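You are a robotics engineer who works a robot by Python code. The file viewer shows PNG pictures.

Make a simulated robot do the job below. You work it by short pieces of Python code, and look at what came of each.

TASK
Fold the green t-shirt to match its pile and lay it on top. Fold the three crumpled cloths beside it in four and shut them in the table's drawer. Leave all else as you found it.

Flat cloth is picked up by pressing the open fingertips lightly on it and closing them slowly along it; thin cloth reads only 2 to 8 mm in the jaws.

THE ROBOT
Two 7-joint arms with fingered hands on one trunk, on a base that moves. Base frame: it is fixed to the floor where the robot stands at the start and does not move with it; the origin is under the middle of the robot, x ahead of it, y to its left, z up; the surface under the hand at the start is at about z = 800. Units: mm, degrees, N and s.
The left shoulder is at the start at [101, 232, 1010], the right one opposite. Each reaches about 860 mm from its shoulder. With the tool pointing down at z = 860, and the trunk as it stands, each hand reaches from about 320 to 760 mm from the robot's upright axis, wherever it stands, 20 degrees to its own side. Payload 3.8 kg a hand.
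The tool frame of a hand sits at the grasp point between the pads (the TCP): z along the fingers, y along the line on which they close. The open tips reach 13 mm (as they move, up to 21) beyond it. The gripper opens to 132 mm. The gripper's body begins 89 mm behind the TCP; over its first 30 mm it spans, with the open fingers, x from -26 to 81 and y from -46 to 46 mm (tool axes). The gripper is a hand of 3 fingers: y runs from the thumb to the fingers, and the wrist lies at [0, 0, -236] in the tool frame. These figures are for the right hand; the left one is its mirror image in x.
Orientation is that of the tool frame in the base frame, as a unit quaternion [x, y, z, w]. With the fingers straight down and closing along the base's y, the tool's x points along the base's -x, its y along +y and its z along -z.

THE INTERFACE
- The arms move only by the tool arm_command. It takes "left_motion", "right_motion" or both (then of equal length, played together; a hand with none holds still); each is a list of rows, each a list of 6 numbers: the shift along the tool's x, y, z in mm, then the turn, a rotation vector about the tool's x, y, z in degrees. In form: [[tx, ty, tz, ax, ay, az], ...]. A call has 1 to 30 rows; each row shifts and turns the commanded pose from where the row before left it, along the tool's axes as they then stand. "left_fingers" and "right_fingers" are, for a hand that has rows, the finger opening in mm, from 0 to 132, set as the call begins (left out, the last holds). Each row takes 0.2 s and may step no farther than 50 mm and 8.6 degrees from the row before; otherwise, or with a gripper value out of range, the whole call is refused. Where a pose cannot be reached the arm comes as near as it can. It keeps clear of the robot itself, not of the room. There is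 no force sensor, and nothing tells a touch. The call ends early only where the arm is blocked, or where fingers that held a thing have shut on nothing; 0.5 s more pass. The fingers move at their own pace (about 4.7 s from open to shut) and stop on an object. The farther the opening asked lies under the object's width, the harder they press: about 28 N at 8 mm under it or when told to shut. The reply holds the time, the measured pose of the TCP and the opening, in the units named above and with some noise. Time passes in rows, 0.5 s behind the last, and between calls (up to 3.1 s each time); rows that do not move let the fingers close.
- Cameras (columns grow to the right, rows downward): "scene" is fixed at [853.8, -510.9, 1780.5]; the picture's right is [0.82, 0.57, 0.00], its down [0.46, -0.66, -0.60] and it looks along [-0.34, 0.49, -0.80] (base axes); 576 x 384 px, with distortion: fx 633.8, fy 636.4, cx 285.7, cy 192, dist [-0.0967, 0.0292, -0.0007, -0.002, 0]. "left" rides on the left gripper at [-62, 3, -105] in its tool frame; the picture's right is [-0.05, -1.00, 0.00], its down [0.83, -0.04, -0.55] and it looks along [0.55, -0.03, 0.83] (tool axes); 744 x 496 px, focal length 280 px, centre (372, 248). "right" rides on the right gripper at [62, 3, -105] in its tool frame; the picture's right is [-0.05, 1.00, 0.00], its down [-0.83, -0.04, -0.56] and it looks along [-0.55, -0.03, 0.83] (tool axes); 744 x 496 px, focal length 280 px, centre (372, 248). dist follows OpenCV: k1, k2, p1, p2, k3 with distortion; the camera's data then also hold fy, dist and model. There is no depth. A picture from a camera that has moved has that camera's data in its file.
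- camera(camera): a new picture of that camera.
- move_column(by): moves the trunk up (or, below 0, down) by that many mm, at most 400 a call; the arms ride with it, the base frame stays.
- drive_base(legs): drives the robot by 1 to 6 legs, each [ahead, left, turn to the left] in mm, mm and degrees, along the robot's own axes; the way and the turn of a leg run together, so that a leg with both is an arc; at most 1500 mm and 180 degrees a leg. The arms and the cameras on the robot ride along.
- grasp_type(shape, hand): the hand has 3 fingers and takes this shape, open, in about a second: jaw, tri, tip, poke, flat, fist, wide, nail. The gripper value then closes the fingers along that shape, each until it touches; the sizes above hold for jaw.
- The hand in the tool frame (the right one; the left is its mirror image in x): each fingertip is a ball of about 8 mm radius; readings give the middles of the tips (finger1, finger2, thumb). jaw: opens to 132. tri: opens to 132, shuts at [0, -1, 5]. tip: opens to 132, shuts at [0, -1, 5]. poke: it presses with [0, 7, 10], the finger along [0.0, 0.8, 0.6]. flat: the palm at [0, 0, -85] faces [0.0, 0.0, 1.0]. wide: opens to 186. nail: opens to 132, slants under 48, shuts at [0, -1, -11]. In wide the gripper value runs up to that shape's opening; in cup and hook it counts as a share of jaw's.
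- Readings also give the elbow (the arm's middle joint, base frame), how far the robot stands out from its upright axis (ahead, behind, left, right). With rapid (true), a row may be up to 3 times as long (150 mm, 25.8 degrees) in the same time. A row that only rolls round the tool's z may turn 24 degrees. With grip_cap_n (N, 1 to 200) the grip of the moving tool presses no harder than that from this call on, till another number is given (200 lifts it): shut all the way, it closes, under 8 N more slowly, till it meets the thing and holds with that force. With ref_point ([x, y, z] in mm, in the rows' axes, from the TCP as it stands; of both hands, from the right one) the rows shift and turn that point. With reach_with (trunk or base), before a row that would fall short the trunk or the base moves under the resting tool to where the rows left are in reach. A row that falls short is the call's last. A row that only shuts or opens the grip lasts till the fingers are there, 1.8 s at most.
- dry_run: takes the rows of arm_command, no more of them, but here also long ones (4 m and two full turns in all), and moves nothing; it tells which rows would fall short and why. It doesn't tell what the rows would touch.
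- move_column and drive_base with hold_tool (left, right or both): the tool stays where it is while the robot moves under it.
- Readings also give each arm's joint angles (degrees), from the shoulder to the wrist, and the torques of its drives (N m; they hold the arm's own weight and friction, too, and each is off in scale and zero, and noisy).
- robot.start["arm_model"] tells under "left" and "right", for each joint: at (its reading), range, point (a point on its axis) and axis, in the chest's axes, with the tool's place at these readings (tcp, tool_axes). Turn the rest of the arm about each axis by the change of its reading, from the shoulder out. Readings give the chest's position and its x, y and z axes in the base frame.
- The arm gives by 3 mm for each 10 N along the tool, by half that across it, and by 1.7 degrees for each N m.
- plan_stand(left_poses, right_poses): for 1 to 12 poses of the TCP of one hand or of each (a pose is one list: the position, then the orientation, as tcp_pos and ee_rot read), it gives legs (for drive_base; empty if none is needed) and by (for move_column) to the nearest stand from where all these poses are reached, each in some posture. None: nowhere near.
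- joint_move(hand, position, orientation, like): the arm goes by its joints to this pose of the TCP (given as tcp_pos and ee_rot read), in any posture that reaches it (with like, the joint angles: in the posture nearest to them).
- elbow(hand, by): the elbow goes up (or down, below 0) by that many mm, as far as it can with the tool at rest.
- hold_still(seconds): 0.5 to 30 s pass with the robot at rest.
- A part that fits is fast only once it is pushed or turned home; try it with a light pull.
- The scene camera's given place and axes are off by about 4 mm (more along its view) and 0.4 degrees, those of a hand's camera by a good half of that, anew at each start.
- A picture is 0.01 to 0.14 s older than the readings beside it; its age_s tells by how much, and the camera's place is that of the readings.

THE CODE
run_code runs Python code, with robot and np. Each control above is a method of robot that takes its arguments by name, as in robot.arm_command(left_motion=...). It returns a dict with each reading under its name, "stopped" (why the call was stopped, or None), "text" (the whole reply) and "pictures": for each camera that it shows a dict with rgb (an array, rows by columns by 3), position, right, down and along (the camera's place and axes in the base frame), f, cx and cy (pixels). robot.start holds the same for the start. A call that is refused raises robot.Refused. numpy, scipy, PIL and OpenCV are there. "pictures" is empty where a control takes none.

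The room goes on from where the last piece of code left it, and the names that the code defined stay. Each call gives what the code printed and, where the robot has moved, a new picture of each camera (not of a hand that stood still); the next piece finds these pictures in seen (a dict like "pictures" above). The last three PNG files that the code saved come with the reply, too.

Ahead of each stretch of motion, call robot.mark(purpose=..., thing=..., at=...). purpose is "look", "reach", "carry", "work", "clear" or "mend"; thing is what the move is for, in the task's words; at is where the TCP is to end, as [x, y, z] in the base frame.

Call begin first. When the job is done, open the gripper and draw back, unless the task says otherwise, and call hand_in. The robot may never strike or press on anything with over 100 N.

Request:
begin()

```text
The code runs in /workdir/runs/start0.
time: 0.0
left_tcp_pos: [539.9, 242.6, 992.6]
left_ee_rot: [-0.002, 1.0, 0.0, -0.003]
left_width: 131.9
left_shape: jaw
left_fingertips: [[-12.2, 74.3, 4.8], [12.4, 74.0, 5.3], [0.4, -74.8, 4.3]]
left_joint angles: [152.5, 74.5, -96.4, 86.8, -62.7, 100.6, -46.2]
left_joint torques: [9.59, -1.16, 7.04, -2.99, -0.07, 0.03, -0.12]
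left_elbow: [313.2, 424.1, 1162.1]
right_tcp_pos: [536.7, -214.6, 956.9]
right_ee_rot: [0.003, 1.0, 0.001, -0.004]
right_width: 131.9
right_shape: jaw
right_fingertips: [[12.0, 73.5, 5.6], [-12.2, 73.4, 5.4], [-0.5, -75.3, 4.6]]
right_joint angles: [146.4, 73.1, -91.8, 91.7, -64.9, 97.3, 139.7]
right_joint torques: [16.82, 0.73, 4.66, -2.9, -0.08, -0.17, 0.2]
right_elbow: [327.1, -421.0, 1143.9]
trunk travel left (down, up): [-292.0, 189.0]
robot x, y, heading: [-2.7, -1.2, -0.2]
stands out: [630.0, 290.0, 500.0, 500.0]
chest position: [56.2, -0.1, 994.9]
chest axes: [[0.8391, 0.0, -0.544], [0.0, 1.0, 0.0], [0.544, 0.0, 0.8391]]
at 0 s; pictures: scene, right, left
```

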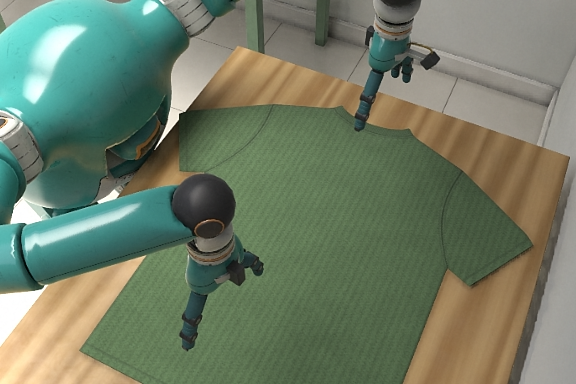

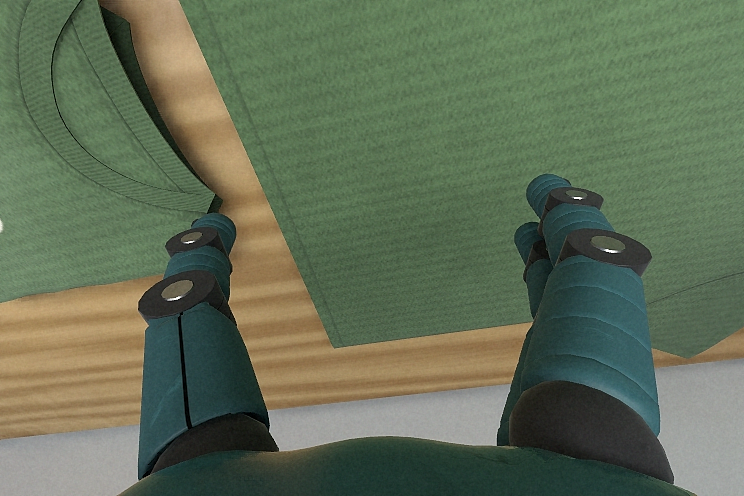

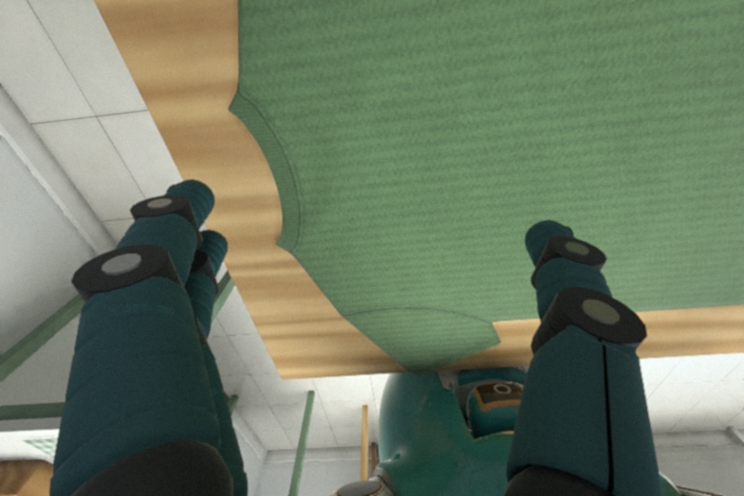

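```python
import json, os
from PIL import Image
s=robot.start
for k,v in s.items():
    if k=='pictures':
        for c,p in v.items():
            print(c,{kk:(vv if kk!='rgb' else vv.shape) for kk,vv in p.items()})
    else: print(k,v)
print(os.getcwd(), os.listdir('.'))
print([m for m in dir(robot) if not m.startswith('_')])
Image.fromarray(s['pictures']['scene']['rgb']).resize((1728,1152),Image.LANCZOS).save('scene_big.png')
```

```text
stopped None
text time: 0.0
left_tcp_pos: [539.9, 242.6, 992.6]
left_ee_rot: [-0.002, 1.0, 0.0, -0.003]
left_width: 131.9
left_shape: jaw
left_fingertips: [[-12.2, 74.3, 4.8], [12.4, 74.0, 5.3], [0.4, -74.8, 4.3]]
left_joint angles: [152.5, 74.5, -96.4, 86.8, -62.7, 100.6, -46.2]
left_joint torques: [9.59, -1.16, 7.04, -2.99, -0.07, 0.03, -0.12]
left_elbow: [313.2, 424.1, 1162.1]
right_tcp_pos: [536.7, -214.6, 956.9]
right_ee_rot: [0.003, 1.0, 0.001, -0.004]
right_width: 131.9
right_shape: jaw
right_fingertips: [[12.0, 73.5, 5.6], [-12.2, 73.4, 5.4], [-0.5, -75.3, 4.6]]
right_joint angles: [146.4, 73.1, -91.8, 91.7, -64.9, 97.3, 139.7]
right_joint torques: [16.82, 0.73, 4.66, -2.9, -0.08, -0.17, 0.2]
right_elbow: [327.1, -421.0, 1143.9]
trunk travel left (down, up): [-292.0, 189.0]
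robot x, y, heading: [-2.7, -1.2, -0.2]
stands out: [630.0, 290.0, 500.0, 500.0]
chest position: [56.2, -0.1, 994.9]
chest axes: [[0.8391, 0.0, -0.544], [0.0, 1.0, 0.0], [0.544, 0.0, 0.8391]]
time 0.0
left_tcp_pos [539.9, 242.6, 992.6]
left_ee_rot [-0.002, 1.0, 0.0, -0.003]
left_width 131.9
left_shape jaw
left_fingertips [[-12.2, 74.3, 4.8], [12.4, 74.0, 5.3], [0.4, -74.8, 4.3]]
left_joint angles [152.5, 74.5, -96.4, 86.8, -62.7, 100.6, -46.2]
left_joint torques [9.59, -1.16, 7.04, -2.99, -0.07, 0.03, -0.12]
left_elbow [313.2, 424.1, 1162.1]
right_tcp_pos [536.7, -214.6, 956.9]
right_ee_rot [0.003, 1.0, 0.001, -0.004]
right_width 131.9
right_shape jaw
right_fingertips [[12.0, 73.5, 5.6], [-12.2, 73.4, 5.4], [-0.5, -75.3, 4.6]]
right_joint angles [146.4, 73.1, -91.8, 91.7, -64.9, 97.3, 139.7]
right_joint torques [16.82, 0.73, 4.66, -2.9, -0.08, -0.17, 0.2]
right_elbow [327.1, -421.0, 1143.9]
trunk travel left (down, up) [-292.0, 189.0]
robot x, y, heading [-2.7, -1.2, -0.2]
stands out [630.0, 290.0, 500.0, 500.0]
chest position [56.2, -0.1, 994.9]
chest axes [[0.8391, 0.0, -0.544], [0.0, 1.0, 0.0], [0.544, 0.0, 0.8391]]
scene {'position': array([ 853.8, -510.9, 1780.5]), 'right': array([0.8194, 0.5732, 0.    ]), 'down': array([ 0.4592, -0.6565, -0.5985]), 'along': array([-0.343 ,  0.4904, -0.8011]), 'f': 633.8, 'cx': 285.7, 'cy': 192.0, 'fy': 636.4, 'dist': array([-0.0967,  0.0292, -0.0007, -0.002 ,  0.    ]), 'model': 'radial', 'age_s': 0.018, 'rgb': (384, 576, 3)}
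right {'position': array([ 475.2, -211.6, 1061.7]), 'right': array([0.0568, 0.9984, 0.004 ]), 'down': array([ 0.8349, -0.0497,  0.5482]), 'along': array([ 0.5474, -0.0279, -0.8364]), 'f': 279.9, 'cx': 372.0, 'cy': 248.0, 'age_s': 0.033, 'rgb': (496, 744, 3)}
left {'position': array([ 602.3,  245.9, 1096.8]), 'right': array([ 0.0548, -0.9985, -0.0019]), 'down': array([-0.8277, -0.0465,  0.5592]), 'along': array([-0.5584, -0.0291, -0.829 ]), 'f': 279.9, 'cx': 372.0, 'cy': 248.0, 'age_s': 0.038, 'rgb': (496, 744, 3)}
arm_model {'left': {'at': [152.5, 74.48, -96.44, 86.75, -62.72, 100.62, -46.17], 'range': [[-66.0, 170.0], [-23.0, 147.0], [-147.0, 147.0], [2.0, 144.0], [-164.0, 164.0], [-115.0, 115.0], [-172.0, 172.0]], 'point': [[20.0, 173.9, 0.0], [29.4, 231.5, 36.8], [53.6, 295.6, 105.1], [124.2, 423.8, 279.4], [178.3, 380.0, 350.8], [279.3, 242.7, 460.0], [309.0, 242.7, 413.7]], 'axis': [[0.0, -0.9553, -0.2955], [-0.887, -0.1365, 0.4412], [-0.2496, -0.6622, -0.7066], [0.8378, 0.2183, -0.5005], [-0.499, 0.6782, -0.5395], [0.581, 0.7237, 0.3724], [-0.54, 0.0005, 0.8416]], 'slides': [False, False, False, False, False, False, False], 'tcp': [406.9, 242.6, 261.0], 'tool_axes': [[-0.8416, -0.0032, -0.54], [-0.0025, 1.0, -0.0022], [0.54, -0.0005, -0.8416]]}, 'right': {'at': [146.38, 73.06, -91.82, 91.69, -64.86, 97.28, 139.68], 'range': [[-66.0, 170.0], [-23.0, 147.0], [-147.0, 147.0], [2.0, 144.0], [-164.0, 164.0], [-115.0, 115.0], [-172.0, 172.0]], 'point': [[20.0, -173.9, 0.0], [31.3, -231.9, 35.7], [61.3, -295.0, 102.5], [145.8, -420.6, 272.5], [200.7, -367.6, 336.7], [296.8, -215.2, 428.8], [326.4, -215.0, 382.4]], 'axis': [[0.0, -0.9553, 0.2955], [0.8327, -0.1636, -0.529], [0.3107, -0.6528, 0.6909], [-0.8177, 0.1871, 0.5444], [0.4753, 0.753, 0.4551], [-0.6414, 0.6506, -0.4066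], [0.5371, 0.0024, -0.8435]], 'slides': [False, False, False, False, False, False, False], 'tcp': [423.8, -214.6, 229.4], 'tool_axes': [[-0.8435, 0.0046, -0.5371], [0.0026, 1.0, 0.0045], [0.5371, 0.0024, -0.8435]]}}
/workdir/runs/start0 ['now.json', '.link', '.new', '.mark', '.shown', 'printed.txt', 'pics']
['Refused', 'start']
at 0 s; pictures: scene_big.png
```

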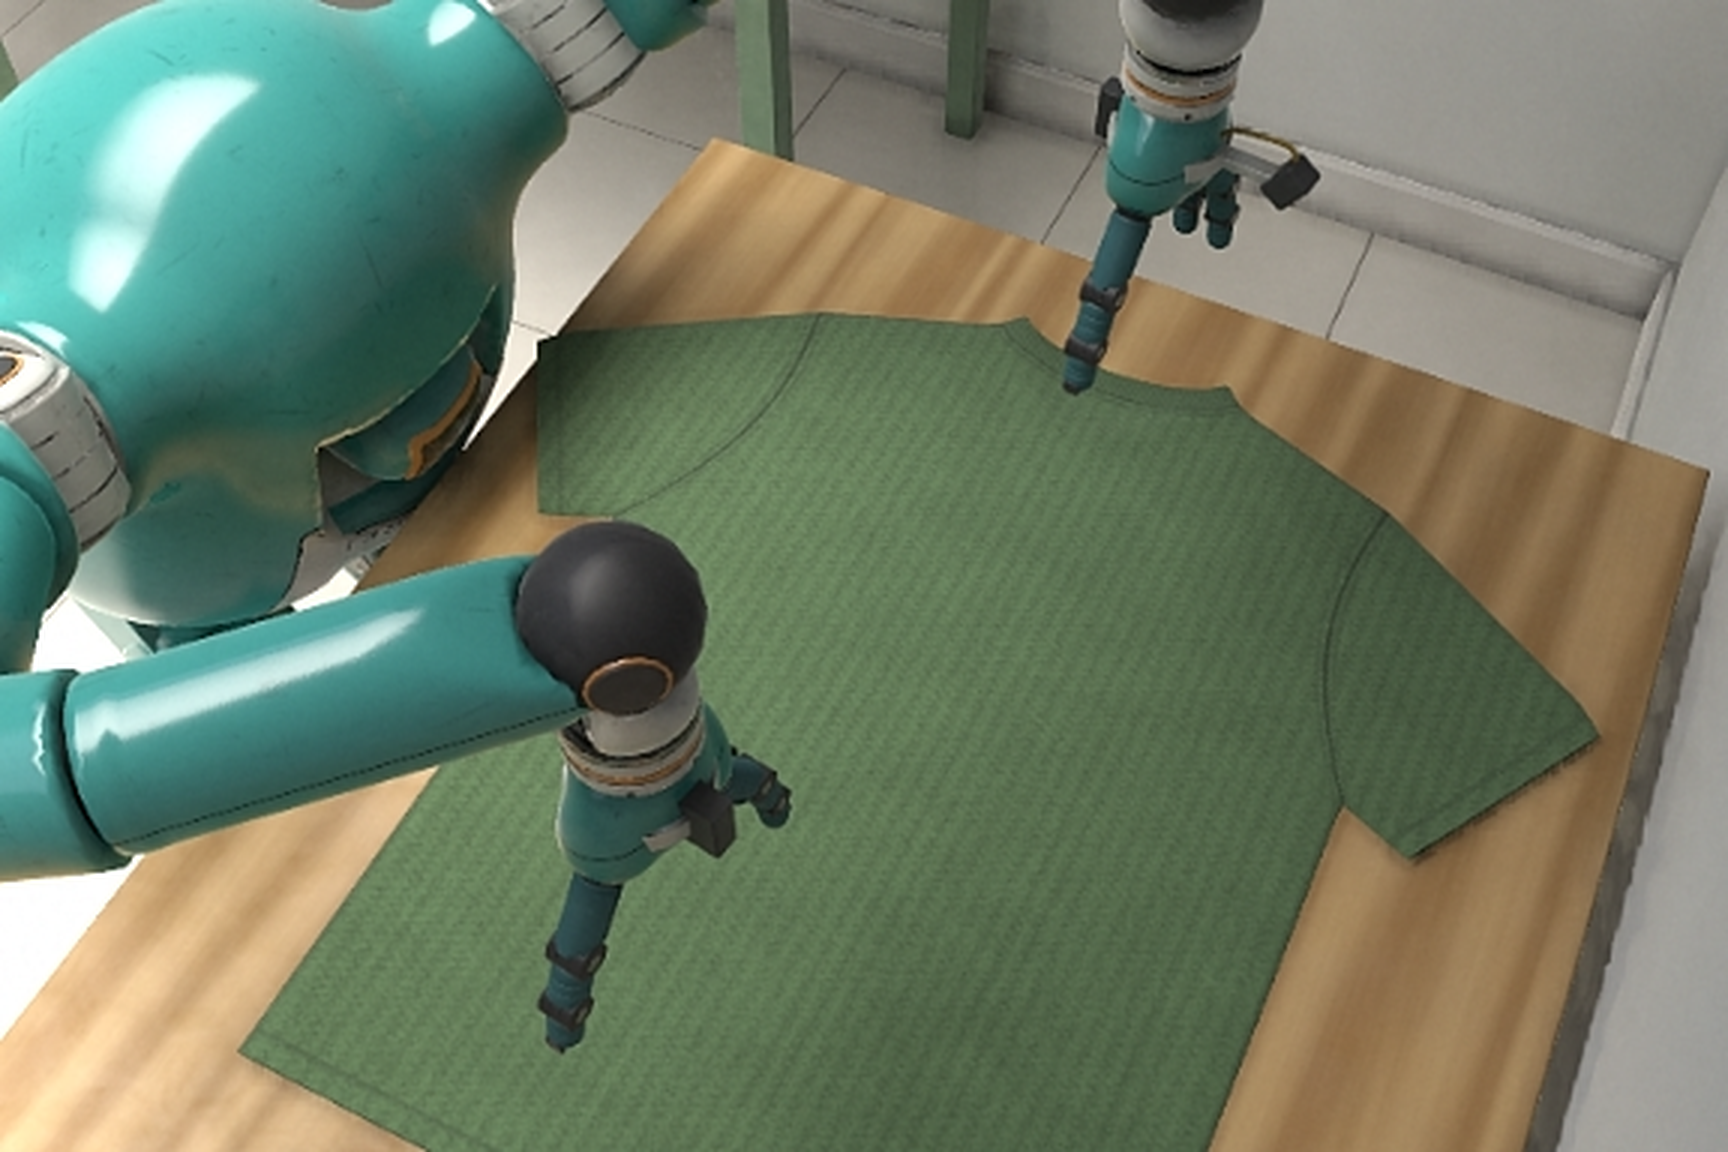

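```python
import cv2
from PIL import Image, ImageDraw
from scipy.spatial.transform import Rotation as R, Slerp
def Kd(p):
    K=np.array([[p['f'],0,p['cx']],[0,p.get('fy',p['f']),p['cy']],[0,0,1.]])
    d=np.array(p.get('dist',np.zeros(5)),float)
    return K,d
def Rc(p): return np.array([p['right'],p['down'],p['along']],float)
def proj(p,P):
    P=np.atleast_2d(np.array(P,float))
    c=(P-p['position'])@Rc(p).T
    K,d=Kd(p)
    z=np.where(c[:,2]>1,c[:,2],np.nan)
    x=c[:,0]/z;y=c[:,1]/z
    r2=x*x+y*y
    k=1+d[0]*r2+d[1]*r2**2+d[4]*r2**3
    xd=x*k+2*d[2]*x*y+d[3]*(r2+2*x*x); yd=y*k+d[2]*(r2+2*y*y)+2*d[3]*x*y
    return np.stack([K[0,0]*xd+K[0,2],K[1,1]*yd+K[1,2]],1)
def ray(p,u,v):
    K,d=Kd(p)
    n=cv2.undistortPoints(np.array([[[u,v]]],float),K,d)[0,0]
    r=Rc(p).T@np.array([n[0],n[1],1.]); return r/np.linalg.norm(r)
def hit(p,u,v,z=800):
    r=ray(p,u,v); o=np.array(p['position'],float)
    return o+r*(z-o[2])/r[2]
def tri(obs):
    A=np.zeros((3,3));b=np.zeros(3)
    for p,u,v in obs:
        r=ray(p,u,v);M=np.eye(3)-np.outer(r,r);A+=M;b+=M@np.array(p['position'])
    X=np.linalg.solve(A,b)
    return X,[np.round(proj(p,X)[0]-[u,v],1) for p,u,v in obs]
def ortho(p,x0,x1,y0,y1,z=800,s=1.0,grid=100,name=None):
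    # picture: up=+x, left=+y
    xs=np.arange(x1,x0,-1/s); ys=np.arange(y1,y0,-1/s)
    X,Y=np.meshgrid(xs,ys,indexing='ij')
    uv=proj(p,np.stack([X.ravel(),Y.ravel(),np.full(X.size,z)],1))
    uv=np.nan_to_num(uv,nan=-10).astype(np.float32)
    im=cv2.remap(p['rgb'],uv[:,0].reshape(X.shape),uv[:,1].reshape(X.shape),cv2.INTER_CUBIC)
    im=Image.fromarray(im)
    if grid:
        d=ImageDraw.Draw(im,'RGBA')
        for x in range(int(np.ceil(x0/grid))*grid,int(x1)+1,grid):
            d.line([(0,(x1-x)*s),(im.width,(x1-x)*s)],fill=(255,255,255,70)); d.text((2,(x1-x)*s+1),str(x),fill=(255,255,0,255))
        for y in range(int(np.ceil(y0/grid))*grid,int(y1)+1,grid):
            d.line([((y1-y)*s,0),((y1-y)*s,im.height)],fill=(255,255,255,70)); d.text(((y1-y)*s+2,2),str(y),fill=(255,255,0,255))
    if name: im.save(name)
    return im
P0=robot.start['pictures']
ortho(P0['scene'],100,1200,-800,600,name='o_scene.png')
ortho(P0['right'],100,1200,-1000,400,name='o_right.png')
ortho(P0['left'],100,1200,-800,600,name='o_left.png')
sc=P0['scene']
for n,(u,v) in dict(tabNL=(713,139),tabFL=(1708,470),tabF=(1525,1150),tabN=(0,1045),hemN=(240,1052),slvNtop=(537,342),slvNbot=(538,513),shN=(820,313),neckN=(1027,317),neckF=(1227,386),shF=(1386,514),slvFtop=(1600,737),slvFbot=(1411,860),pitF=(1342,806),sideF=(1208,1150)).items():
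    print(n,np.round(hit(sc,(u+.5)/3-.5,(v+.5)/3-.5,800)))
print(tri([(sc,1411/3,860/3),(P0['right'],690,357)]))
print(tri([(sc,1227/3,386/3),(P0['left'],229,108)]))
print(tri([(sc,1027/3,317/3),(P0['left'],277,245)]))
print(tri([(sc,713/3,139/3),(P0['left'],281,379)]))
```

```text
tabNL [ 97. 373. 800.]
tabFL [860. 499. 800.]
tabF [946. -18. 800.]
tabN [ 230. -448.  800.]
hemN [ 342. -371.  800.]
slvNtop [128. 129. 800.]
slvNbot [230.  11. 800.]
shN [276. 267. 800.]
neckN [400. 349. 800.]
neckF [550. 373. 800.]
shF [692. 334. 800.]
slvFtop [879. 251. 800.]
slvFbot [818. 106. 800.]
pitF [768. 116. 800.]
sideF [ 804. -114.  800.]
(array([800.06591689, 116.42604162, 842.68110462]), [array([ -1.1, -21.8]), array([-43.5,  -1.7])])
(array([550.77544176, 385.73796958, 787.12533568]), [array([1.7, 0.3]), array([1.9, 3.7])])
(array([395.161775  , 359.1656845 , 789.84760869]), [array([-0.3, -0.7]), array([ 0.5, -1.2])])
(array([ 84.9592082 , 390.15502241, 787.84784135]), [array([ 0.3, -2.2]), array([ 2.1, -2.3])])
at 0 s; pictures: o_scene.png, o_right.png, o_left.png
```

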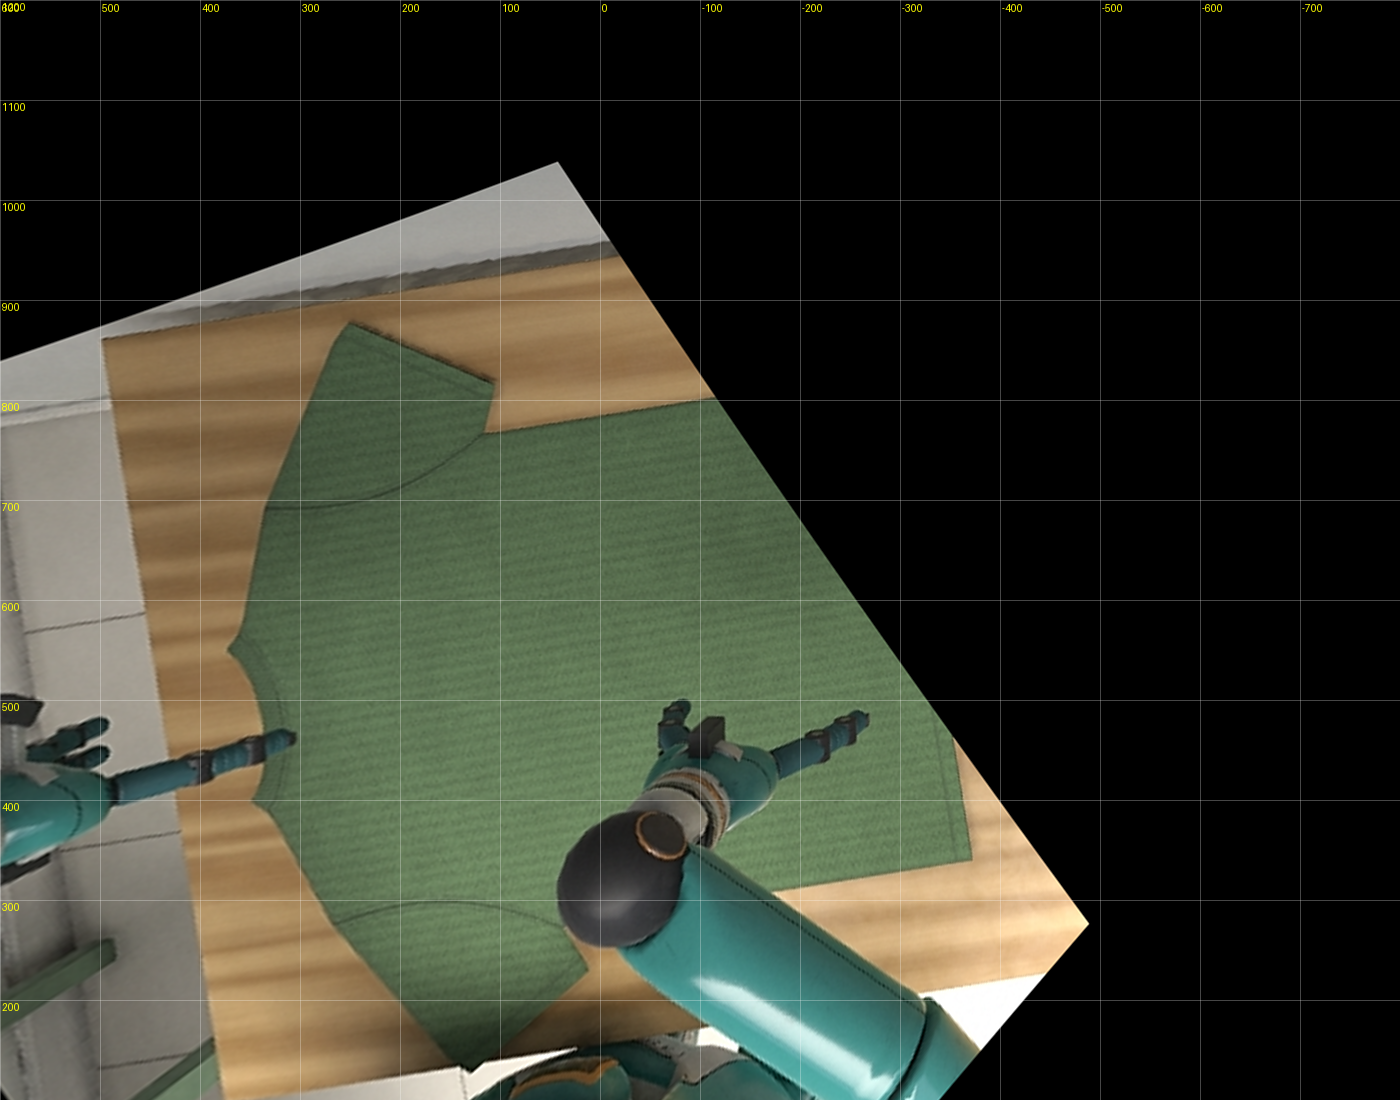

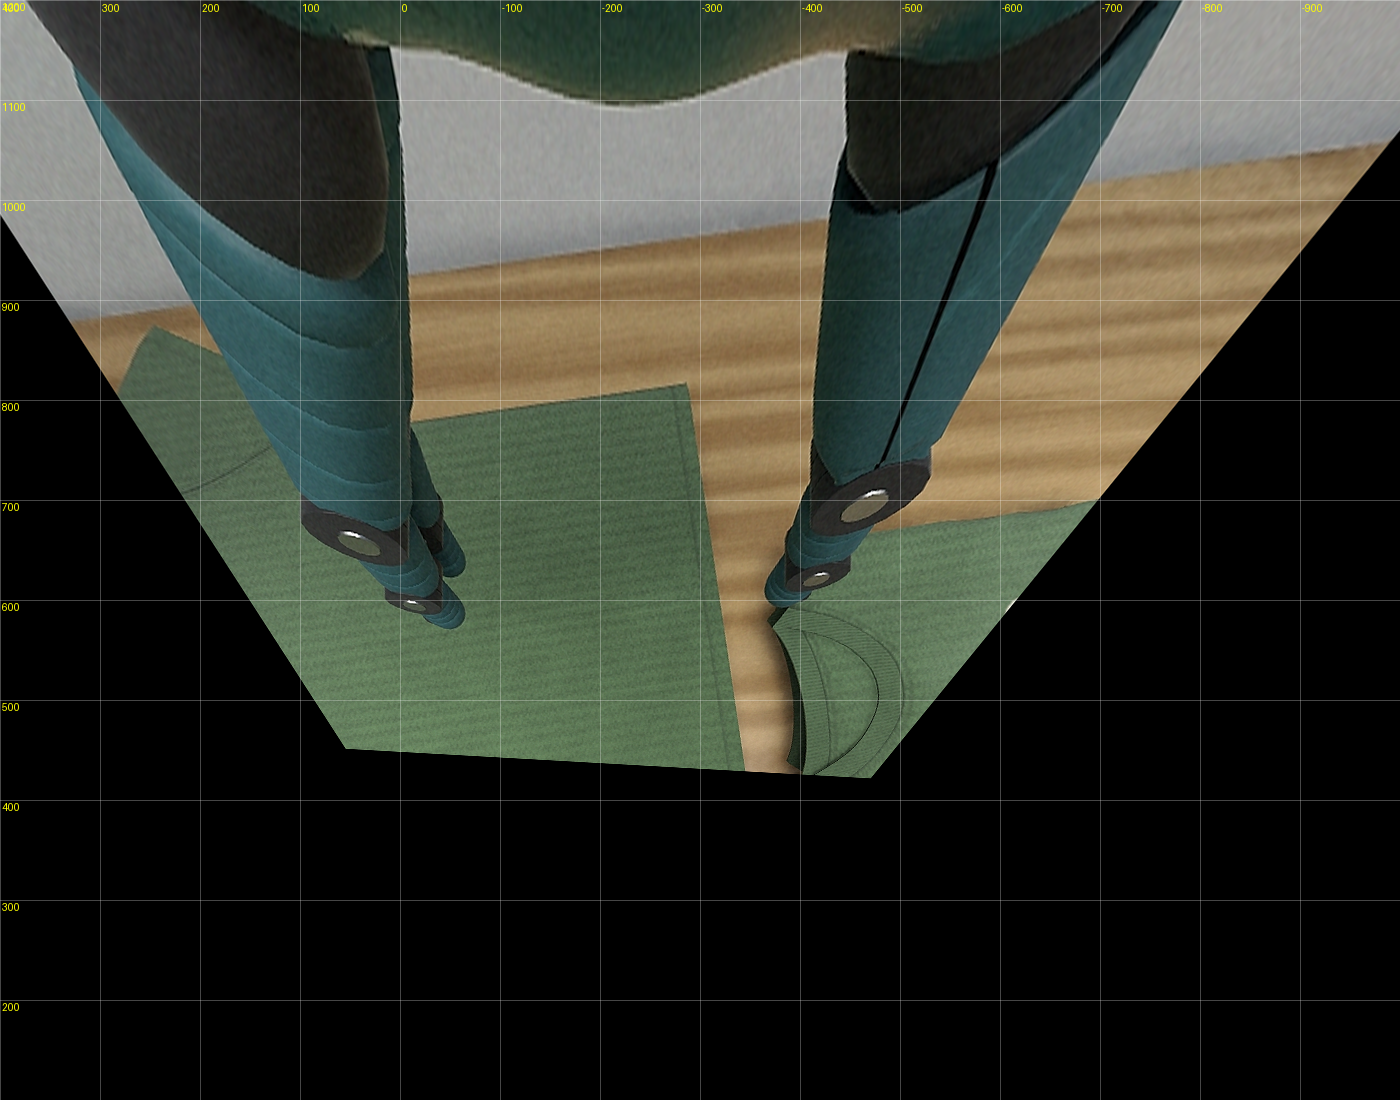

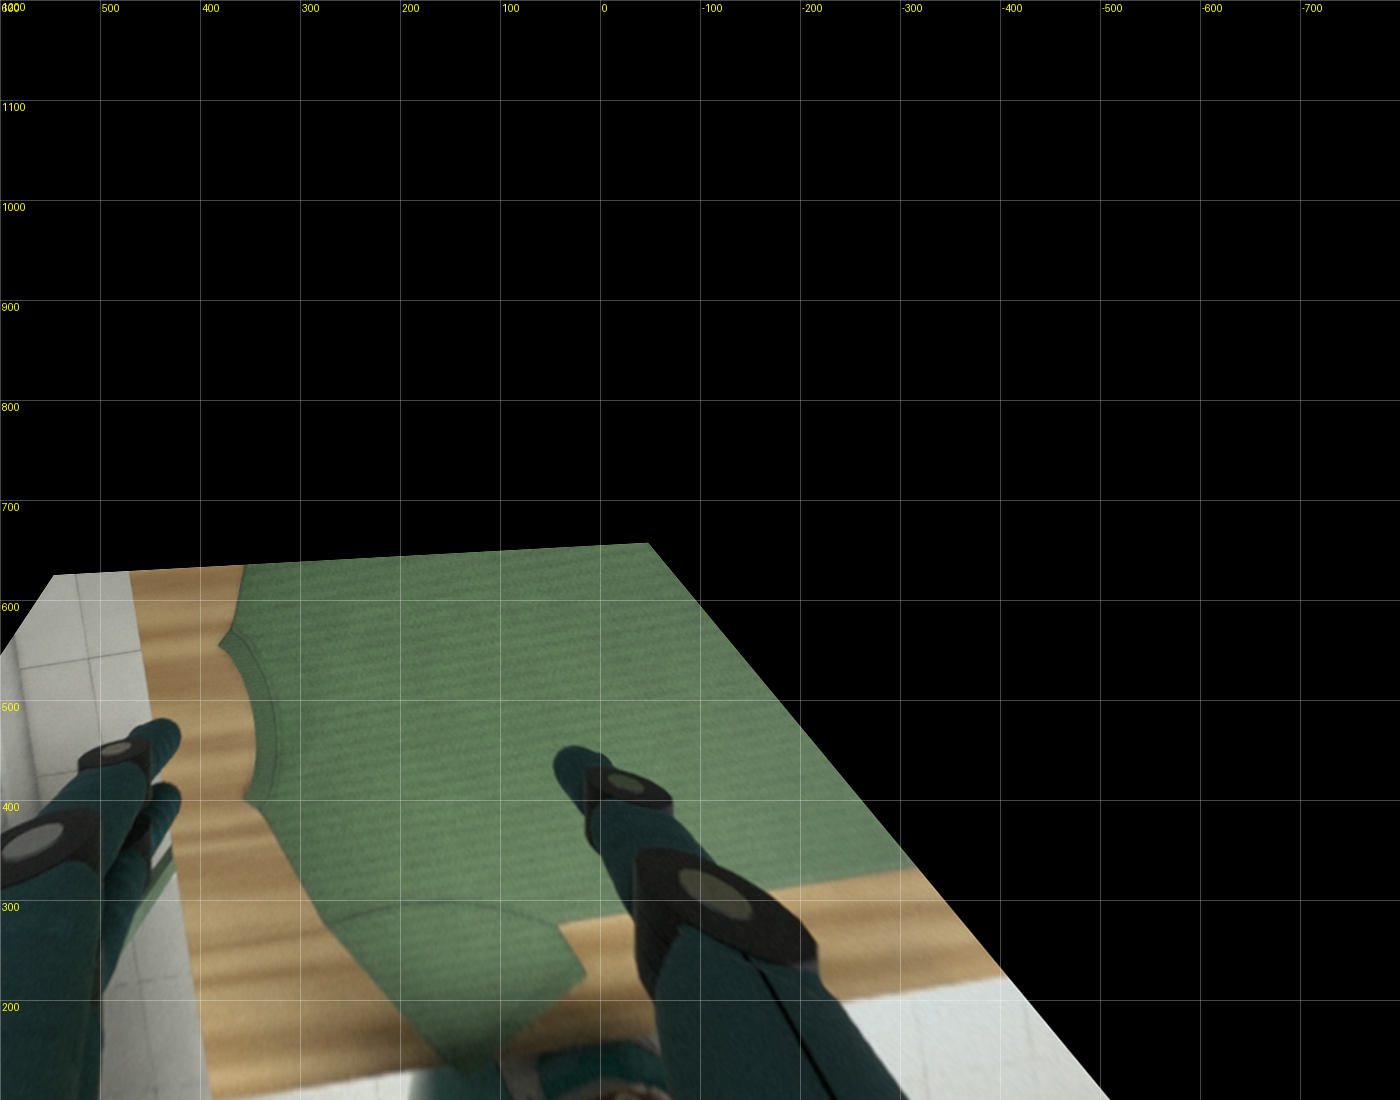

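```python
TH=np.radians(9.2)
RT=R.from_euler('z',TH)
def B(u,v,z): return RT.apply([u,v,z])          # table -> base
def T(p): return RT.inv().apply(np.array(p,float))  # base -> table
DOWN=R.from_quat([0,1,0,0])
def ori(yaw=0,tilt=0,tdir=0):
    """tool down, closing axis (thumb->fingers) along table +v turned by yaw; then fingers lean by tilt toward table direction tdir (0=+u, 90=+v)"""
    r=R.from_euler('z',yaw,degrees=True)*DOWN
    a=np.radians(tdir); ax=np.array([np.sin(a),-np.cos(a),0.])
    return RT*R.from_rotvec(ax*np.radians(tilt))*r
last=dict(robot.start)
cmd={h:(np.array(last[h+'_tcp_pos'],float),R.from_quat(last[h+'_ee_rot'])) for h in('left','right')}
def sync(h=None):
    for k in ([h] if h else ['left','right']):
        cmd[k]=(np.array(last[k+'_tcp_pos'],float),R.from_quat(last[k+'_ee_rot']))
def rows_from(start,poses):
    p,r=start;out=[]
    for q,s in poses:
        out.append([float(x) for x in np.r_[r.inv().apply(q-p),np.degrees((r.inv()*s).as_rotvec())]]);p,r=q,s
    return out
def seg(a,b,n,ease=False):
    sl=Slerp([0,1],R.concatenate([a[1],b[1]]))
    ts=np.arange(1,n+1)/n
    if ease: ts=0.5*ts+0.5*(0.5-0.5*np.cos(np.pi*ts))
    return [(a[0]+(b[0]-a[0])*t,sl(t)) for t in ts]
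def nsteps(a,b,v=40,w=7):
    return int(max(1,np.ceil(np.linalg.norm(b[0]-a[0])/v),np.ceil(np.degrees((a[1].inv()*b[1]).magnitude())/w)))
def orthoT(p,u0,u1,v0,v1,z=798,s=1.0,grid=50,name=None,marks=None):
    us=u1-np.arange(int((u1-u0)*s))/s; vs=v1-np.arange(int((v1-v0)*s))/s
    U,V=np.meshgrid(us,vs,indexing='ij')
    uv=proj(p,RT.apply(np.stack([U.ravel(),V.ravel(),np.full(U.size,z)],1)))
    uv=np.nan_to_num(uv,nan=-10).astype(np.float32)
    im=Image.fromarray(cv2.remap(p['rgb'],uv[:,0].reshape(U.shape),uv[:,1].reshape(U.shape),cv2.INTER_CUBIC))
    d=ImageDraw.Draw(im,'RGBA')
    if grid:
        for x in range(int(np.ceil(u0/grid))*grid,int(u1)+1,grid):
            d.line([(0,(u1-x)*s),(im.width,(u1-x)*s)],fill=(255,255,255,60 if x%100==0 else 28)); d.text((2,(u1-x)*s+1),str(x),fill=(255,255,0,255))
        for y in range(int(np.ceil(v0/grid))*grid,int(v1)+1,grid):
            d.line([((v1-y)*s,0),((v1-y)*s,im.height)],fill=(255,255,255,60 if y%100==0 else 28)); d.text(((v1-y)*s+2,2),str(y),fill=(255,255,0,255))
    for m in marks or []:
        x,y=(v1-m[1])*s,(u1-m[0])*s; d.ellipse([x-4,y-4,x+4,y+4],outline=(255,0,0,255),width=2)
    if name: im.save(name)
    return im
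for tgt in [(B(270,-660,1080),ori(0)),(B(270,-660,1120),ori(0,12,-90)),(B(300,-680,1150),ori(0,15,-90))]:
    r=robot.dry_run(right_motion=rows_from(cmd['right'],seg(cmd['right'],tgt,14)))
    print(r['text'])
```

```text
right hand would fall short: row 8, 9, 10, 11, 12, 13, 14 (row 8: joint 1, 6 at its end (1 is at the shoulder); short by 5.0 mm and 0.0 degrees; another posture of the arm reaches the last pose; with reach_with the robot looks for a place from which the rows are in reach)
right fingertips at the last pose, as now bent (base frame): [[349.0, -537.0, 1075.0], [373.0, -534.0, 1075.0], [385.0, -683.0, 1076.0]]
right hand would fall short: row 8, 9, 10, 11, 12, 13, 14 (row 8: joint 1, 6 at its end (1 is at the shoulder); short by 34.0 mm and 1.0 degrees; another posture of the arm reaches the last pose; with reach_with the robot looks for a place from which the rows are in reach)
right fingertips at the last pose, as now bent (base frame): [[349.0, -540.0, 1100.0], [373.0, -536.0, 1100.0], [385.0, -682.0, 1132.0]]
right hand would fall short: row 7, 8, 9, 10, 11, 12, 13, 14 (row 7: joint 1, 6 at its end (1 is at the shoulder); short by 10.0 mm and 0.0 degrees; another posture of the arm reaches the last pose; with reach_with the robot looks for a place from which the rows are in reach)
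right fingertips at the last pose, as now bent (base frame): [[382.0, -556.0, 1126.0], [406.0, -552.0, 1126.0], [417.0, -696.0, 1165.0]]
at 0 s; pictures: scene
```

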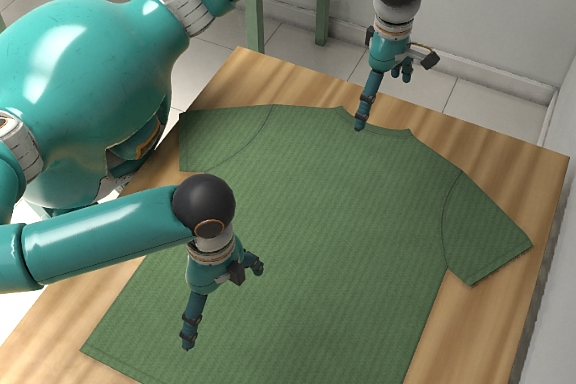

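```python
def short(r):
    return '\n'.join(l for l in r['text'].split('\n') if 'fingertips' not in l)
for tgt in [(B(450,-580,1200),ori(90,55,-90)),(B(450,-580,1150),ori(90,50,-90)),(B(470,-580,1180),ori(100,55,-70)),(B(470,-600,1220),ori(110,60,-65))]:
    n=nsteps(cmd['right'],tgt)
    r=robot.dry_run(right_motion=rows_from(cmd['right'],seg(cmd['right'],tgt,n)))
    print(n,short(r))
print(r.keys())
```

```text
16 right hand would fall short: row 8, 9, 10, 11, 12, 13, 14, 15, 16 (row 8: joint 1, 6 at its end (1 is at the shoulder); short by 24.0 mm and 7.0 degrees; another posture of the arm reaches the last pose; with reach_with the robot looks for a place from which the rows are in reach)
16 right hand would fall short: row 9, 10, 11, 12, 13, 14, 15, 16 (row 9: joint 1, 6 at its end (1 is at the shoulder); short by 7.0 mm and 2.0 degrees; another posture of the arm reaches the last pose; with reach_with the robot looks for a place from which the rows are in reach)
17 right hand would fall short: row 11, 12, 13, 14, 15, 16, 17 (row 11: joint 1, 6 at its end (1 is at the shoulder); short by 22.0 mm and 7.0 degrees; another posture of the arm reaches the last pose; with reach_with the robot looks for a place from which the rows are in reach)
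19 right hand would fall short: row 10, 11, 12, 13, 14, 15, 16, 17, 18, 19 (row 10: joint 1, 6 at its end (1 is at the shoulder); short by 20.0 mm and 6.0 degrees; another posture of the arm reaches the last pose; with reach_with the robot looks for a place from which the rows are in reach)
dict_keys(['stopped', 'text', 'right hand would fall short', 'right fingertips at the last pose, as now bent (base frame)', 'pictures'])
at 0 s; pictures: scene
```

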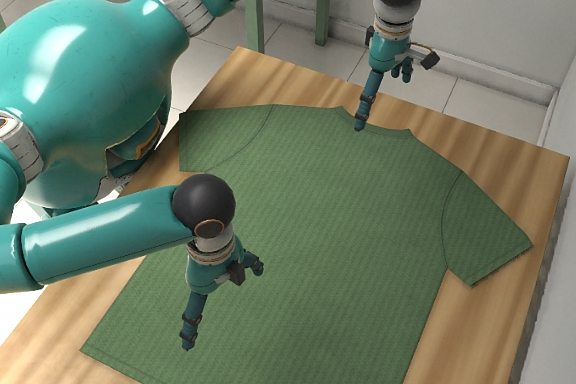

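```python
from scipy.optimize import least_squares
AM=robot.start['arm_model']
def fk_chest(h,q):
    m=AM[h]; Rm=np.eye(3); t=np.zeros(3); pts=[]
    for i in range(7):
        a=np.array(m['axis'][i]);a/=np.linalg.norm(a);p=np.array(m['point'][i])
        pts.append(Rm@p+t)
        Ri=R.from_rotvec(a*np.radians(q[i]-m['at'][i])).as_matrix()
        t=t+Rm@(p-Ri@p); Rm=Rm@Ri
    return Rm@np.array(m['tcp'])+t, Rm@np.array(m['tool_axes']).T, pts
def chest(rd=None):
    rd=rd or last
    return np.array(rd['chest position'],float),np.array(rd['chest axes'],float).T
def fk(h,q,ch=None):
    c,A=ch or chest(); p,M,pts=fk_chest(h,q)
    return c+A@p,R.from_matrix(A@M),[c+A@x for x in pts]
def ik(h,pose,q0,ch=None,wreg=0.02,margin=3):
    rg=np.array(AM[h]['range']); lo=rg[:,0]+margin; hi=rg[:,1]-margin
    q0=np.clip(q0,lo+.01,hi-.01)
    def f(q):
        p,r,_=fk(h,q,ch)
        return np.r_[p-pose[0],np.degrees((r*pose[1].inv()).as_rotvec())*3,wreg*(q-q0)]
    s=least_squares(f,q0,bounds=(lo,hi),max_nfev=60)
    return s.x,np.linalg.norm(s.fun[:6])
for h in('left','right'):
    p,r,pts=fk(h,last[h+'_joint angles']);print(h,p,r.as_quat(),np.round(pts))
for tgt in [(B(450,-580,1200),ori(90,55,-90)),(B(450,-580,1150),ori(90,50,-90)),(B(470,-600,1220),ori(110,60,-65)),(B(550,-600,1200),ori(135,55,-45)),(B(550,-650,1150),ori(135,50,-45))]:
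    q=np.array(last['right_joint angles'])
    for ps in seg(cmd['right'],tgt,12):
        q,e=ik('right',ps,q)
    print(np.round(q),round(e,1),np.round(fk('right',q)[2][3]))
    n=nsteps(cmd['right'],tgt)
    print(n,short(robot.dry_run(right_motion=rows_from(cmd['right'],seg(cmd['right'],tgt,n)))))
def pl(pose): return [float(x) for x in np.r_[pose[0],pose[1].as_quat()]]
print(robot.plan_stand(left_poses=[pl((B(850,160,812),ori(90))),pl((B(450,160,812),ori(90,30,180)))],right_poses=[pl((B(770,-380,812),ori(90))),pl((B(560,-380,812),ori(90,30,180)))])['text'])
```

```text
left [539.45565291 242.25491779 992.65739636] [-9.37195117e-04  9.99996981e-01 -5.98369616e-04 -2.19110655e-03] [[  73.  174.  984.]
 [ 101.  231. 1010.]
 [ 158.  296. 1054.]
 [ 312.  424. 1162.]
 [ 397.  380. 1192.]
 [ 541.  243. 1229.]
 [ 540.  242. 1174.]]
right [ 536.67447051 -214.9911948   957.13028191] [ 0.00264314  0.99998937  0.0010819  -0.00362076] [[  73. -174.  984.]
 [ 102. -232. 1008.]
 [ 163. -295. 1048.]
 [ 327. -421. 1144.]
 [ 408. -368. 1168.]
 [ 538. -216. 1194.]
 [ 538. -215. 1138.]]
[ 167.   82. -103.   78. -123.  112.   -9.] 47.7 [ 262. -449. 1187.]
16 right hand would fall short: row 8, 9, 10, 11, 12, 13, 14, 15, 16 (row 8: joint 1, 6 at its end (1 is at the shoulder); short by 24.0 mm and 7.0 degrees; another posture of the arm reaches the last pose; with reach_with the robot looks for a place from which the rows are in reach)
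[ 167.   84. -107.   83. -115.  112.   -2.] 36.5 [ 255. -461. 1178.]
16 right hand would fall short: row 9, 10, 11, 12, 13, 14, 15, 16 (row 9: joint 1, 6 at its end (1 is at the shoulder); short by 7.0 mm and 2.0 degrees; another posture of the arm reaches the last pose; with reach_with the robot looks for a place from which the rows are in reach)
[ 167.   89.  -94.   87. -126.  108.  -22.] 0.0 [ 235. -479. 1170.]
19 right hand would fall short: row 10, 11, 12, 13, 14, 15, 16, 17, 18, 19 (row 10: joint 1, 6 at its end (1 is at the shoulder); short by 20.0 mm and 6.0 degrees; another posture of the arm reaches the last pose; with reach_with the robot looks for a place from which the rows are in reach)
[ 167.   87.  -99.   76. -112.   87.  -41.] 0.0 [ 244. -472. 1173.]
22 every row is in reach
[ 165.   90. -105.   71. -107.   81.  -46.] 0.0 [ 239. -483. 1160.]
22 every row is in reach
legs: None
by: None
at 0 s; pictures: scene
```

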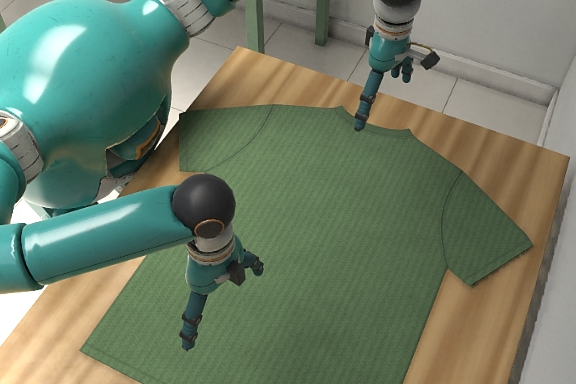

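```python
L=P0['left']
for n,(u,v) in dict(leg1=(311,392),pole=(364,405),leg2=(235,396),wallcorner=(268,450),wallR=(730,428),leg3=(232,275),wallL=(0,115)).items():
    print(n,np.round(T(hit(L,u,v,0))))
Image.fromarray(L['rgb'][300:,:]).resize((1860,490),Image.LANCZOS).save('a.png')
for n,(u,v) in dict(leg=(775,160),leg2=(962,138),corner=(1640,325)).items():
    print(n,np.round(T(hit(sc,u/3,v/3,0))))
orthoT(sc,100,1000,-520,400,z=797,s=1.3,name='b.png')
```

```text
leg1 [-1307.   799.     0.]
pole [-1527.   439.     0.]
leg2 [-1303.  1368.     0.]
wallcorner [-2237.  1418.     0.]
wallR [-2205. -2540.     0.]
leg3 [-192.  949.    0.]
wallL [ 610. 1493.    0.]
leg [-236. 1160.    0.]
leg2 [ -19. 1318.    0.]
corner [ 938. 1380.    0.]
at 0 s; pictures: a.png, b.png
```

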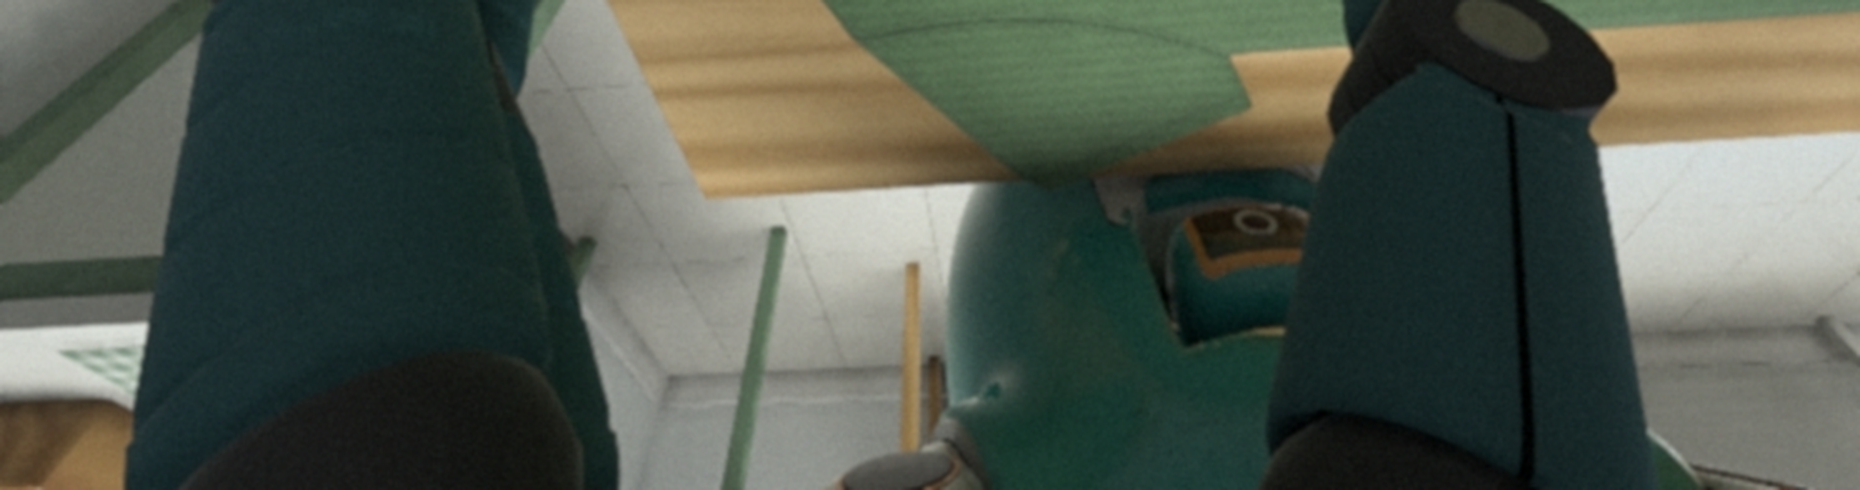

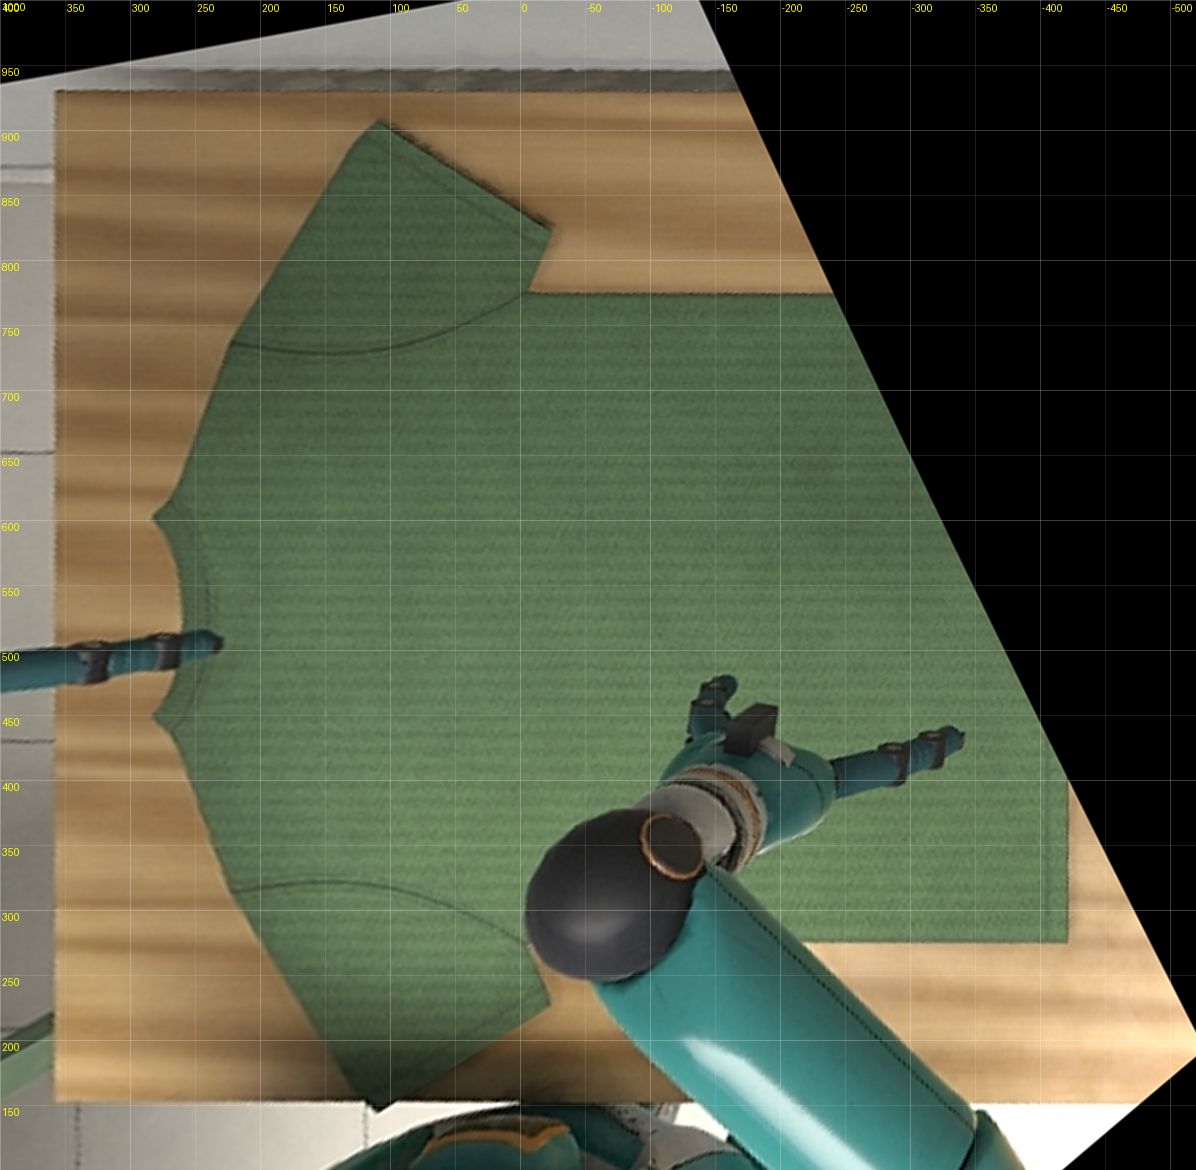

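```python
pics={}
def upd(r):
    for k,v in r.items():
        if k not in('pictures','text'): last[k]=v
    if r.get('stopped'): print('STOPPED:',r['stopped'])
    return r
def status():
    x,y,hd=last['robot x, y, heading']
    print('t',last['time'],'base uv',np.round(T([x,y,0])[:2],1),'hd',round(hd-9.2,1),'chest',np.round(T(last['chest position'])),'travel',last['trunk travel left (down, up)'])
    for h in('left','right'):
        print(h,'tcpT',np.round(T(last[h+'_tcp_pos']),1),'cmd',np.round(T(cmd[h][0]),1),'w',last[h+'_width'],'q',np.round(last[h+'_joint angles']))
def leg_to(u,v,hd=0):
    x,y,h0=last['robot x, y, heading']
    d=R.from_euler('z',-h0,degrees=True).apply(B(u,v,0)-[x,y,0])[:2]
    dt=(hd+9.2-h0+180)%360-180; a=np.radians(dt)
    V=np.eye(2) if abs(a)<1e-4 else np.array([[np.sin(a),-(1-np.cos(a))],[1-np.cos(a),np.sin(a)]])/a
    l=np.linalg.solve(V,d)
    return [float(l[0]),float(l[1]),float(dt)]
def drive(u,v,hd=0,**kw):
    r=upd(robot.drive_base(legs=[leg_to(u,v,hd)],**kw)); sync(); return r
def play(left=None,right=None,lf=None,rf=None,dry=False,**kw):
    """left/right: lists of absolute poses, one per row"""
    n=max(len(left or []),len(right or []))
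    tr={}
    for h,ps in(('left',left),('right',right)):
        if ps: tr[h]=list(ps)+[ps[-1]]*(n-len(ps))
    st=dict(cmd); out=None
    if dry:
        k=max(1,int(np.ceil(n/30)))
        a={h+'_motion':rows_from(cmd[h],tr[h][::-1][::k][::-1]) for h in tr}
        t=short(robot.dry_run(**a)); print('dry:',t); return 'every row is in reach' in t and 'short' not in t
    for i in range(0,n,30):
        a={h+'_motion':rows_from(cmd[h],tr[h][i:i+30]) for h in tr}
        if i==0:
            if lf is not None: a['left_fingers']=lf
            if rf is not None: a['right_fingers']=rf
        out=upd(robot.arm_command(**a,**kw))
        for h in tr: cmd[h]=tr[h][min(i+30,n)-1]
        if out.get('stopped'):
            print(out['text']); sync(); break
    return out
def shot(c):
    return robot.camera(camera=c)['pictures'][c]
def mk(purpose,thing,p): robot.mark(purpose=purpose,thing=thing,at=[float(x) for x in p])
mk('reach','green t-shirt',B(300,-390,860))
r=drive(-200,-140); status(); print(r['text'])
tgt=(B(400,-600,1170),ori(120,52,-55))
play(right=seg(cmd['right'],tgt,nsteps(cmd['right'],tgt)),dry=True)
```

```text
t 2.4 base uv [-196.1 -142.4] hd 0.4 chest [-139. -140.  995.] travel [-292.0, 189.0]
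left tcpT [343.4 103.9 992.8] cmd [343.4 103.9 992.8] w 131.9 q [152.  74. -96.  87. -63. 101. -46.]
right tcpT [ 341.9 -353.3  956.9] cmd [ 341.9 -353.3  956.9] w 131.9 q [146.  73. -92.  92. -65.  97. 140.]
time: 2.4
left_tcp_pos: [322.4, 157.5, 992.8]
left_ee_rot: [-0.084, 0.996, 0.0, -0.003]
left_width: 131.9
left_shape: jaw
left_fingertips: [[-12.2, 74.3, 4.8], [12.4, 74.0, 5.3], [0.4, -74.8, 4.3]]
left_joint angles: [152.5, 74.5, -96.4, 86.7, -62.7, 100.6, -46.2]
left_joint torques: [9.23, -1.76, 6.59, -3.16, -0.14, 0.01, -0.09]
left_elbow: [68.9, 298.8, 1162.1]
right_tcp_pos: [394.0, -294.1, 956.9]
right_ee_rot: [-0.079, 0.997, 0.0, -0.004]
right_width: 131.9
right_shape: jaw
right_fingertips: [[12.0, 73.5, 5.6], [-12.2, 73.4, 5.4], [-0.5, -75.3, 4.6]]
right_joint angles: [146.4, 73.1, -91.8, 91.7, -64.9, 97.3, 139.7]
right_joint torques: [16.71, 0.84, 4.62, -2.96, -0.08, -0.21, 0.22]
right_elbow: [220.8, -531.0, 1144.0]
trunk travel left (down, up): [-292.0, 189.0]
robot x, y, heading: [-170.8, -171.9, 9.6]
stands out: [630.0, 290.0, 500.0, 500.0]
chest position: [-114.8, -160.7, 994.9]
chest axes: [[0.828, 0.1369, -0.5438], [-0.163, 0.9866, 0.0002], [0.5366, 0.0885, 0.8392]]
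dry: every row is in reach
at 2 s; pictures: scene, right, left
```

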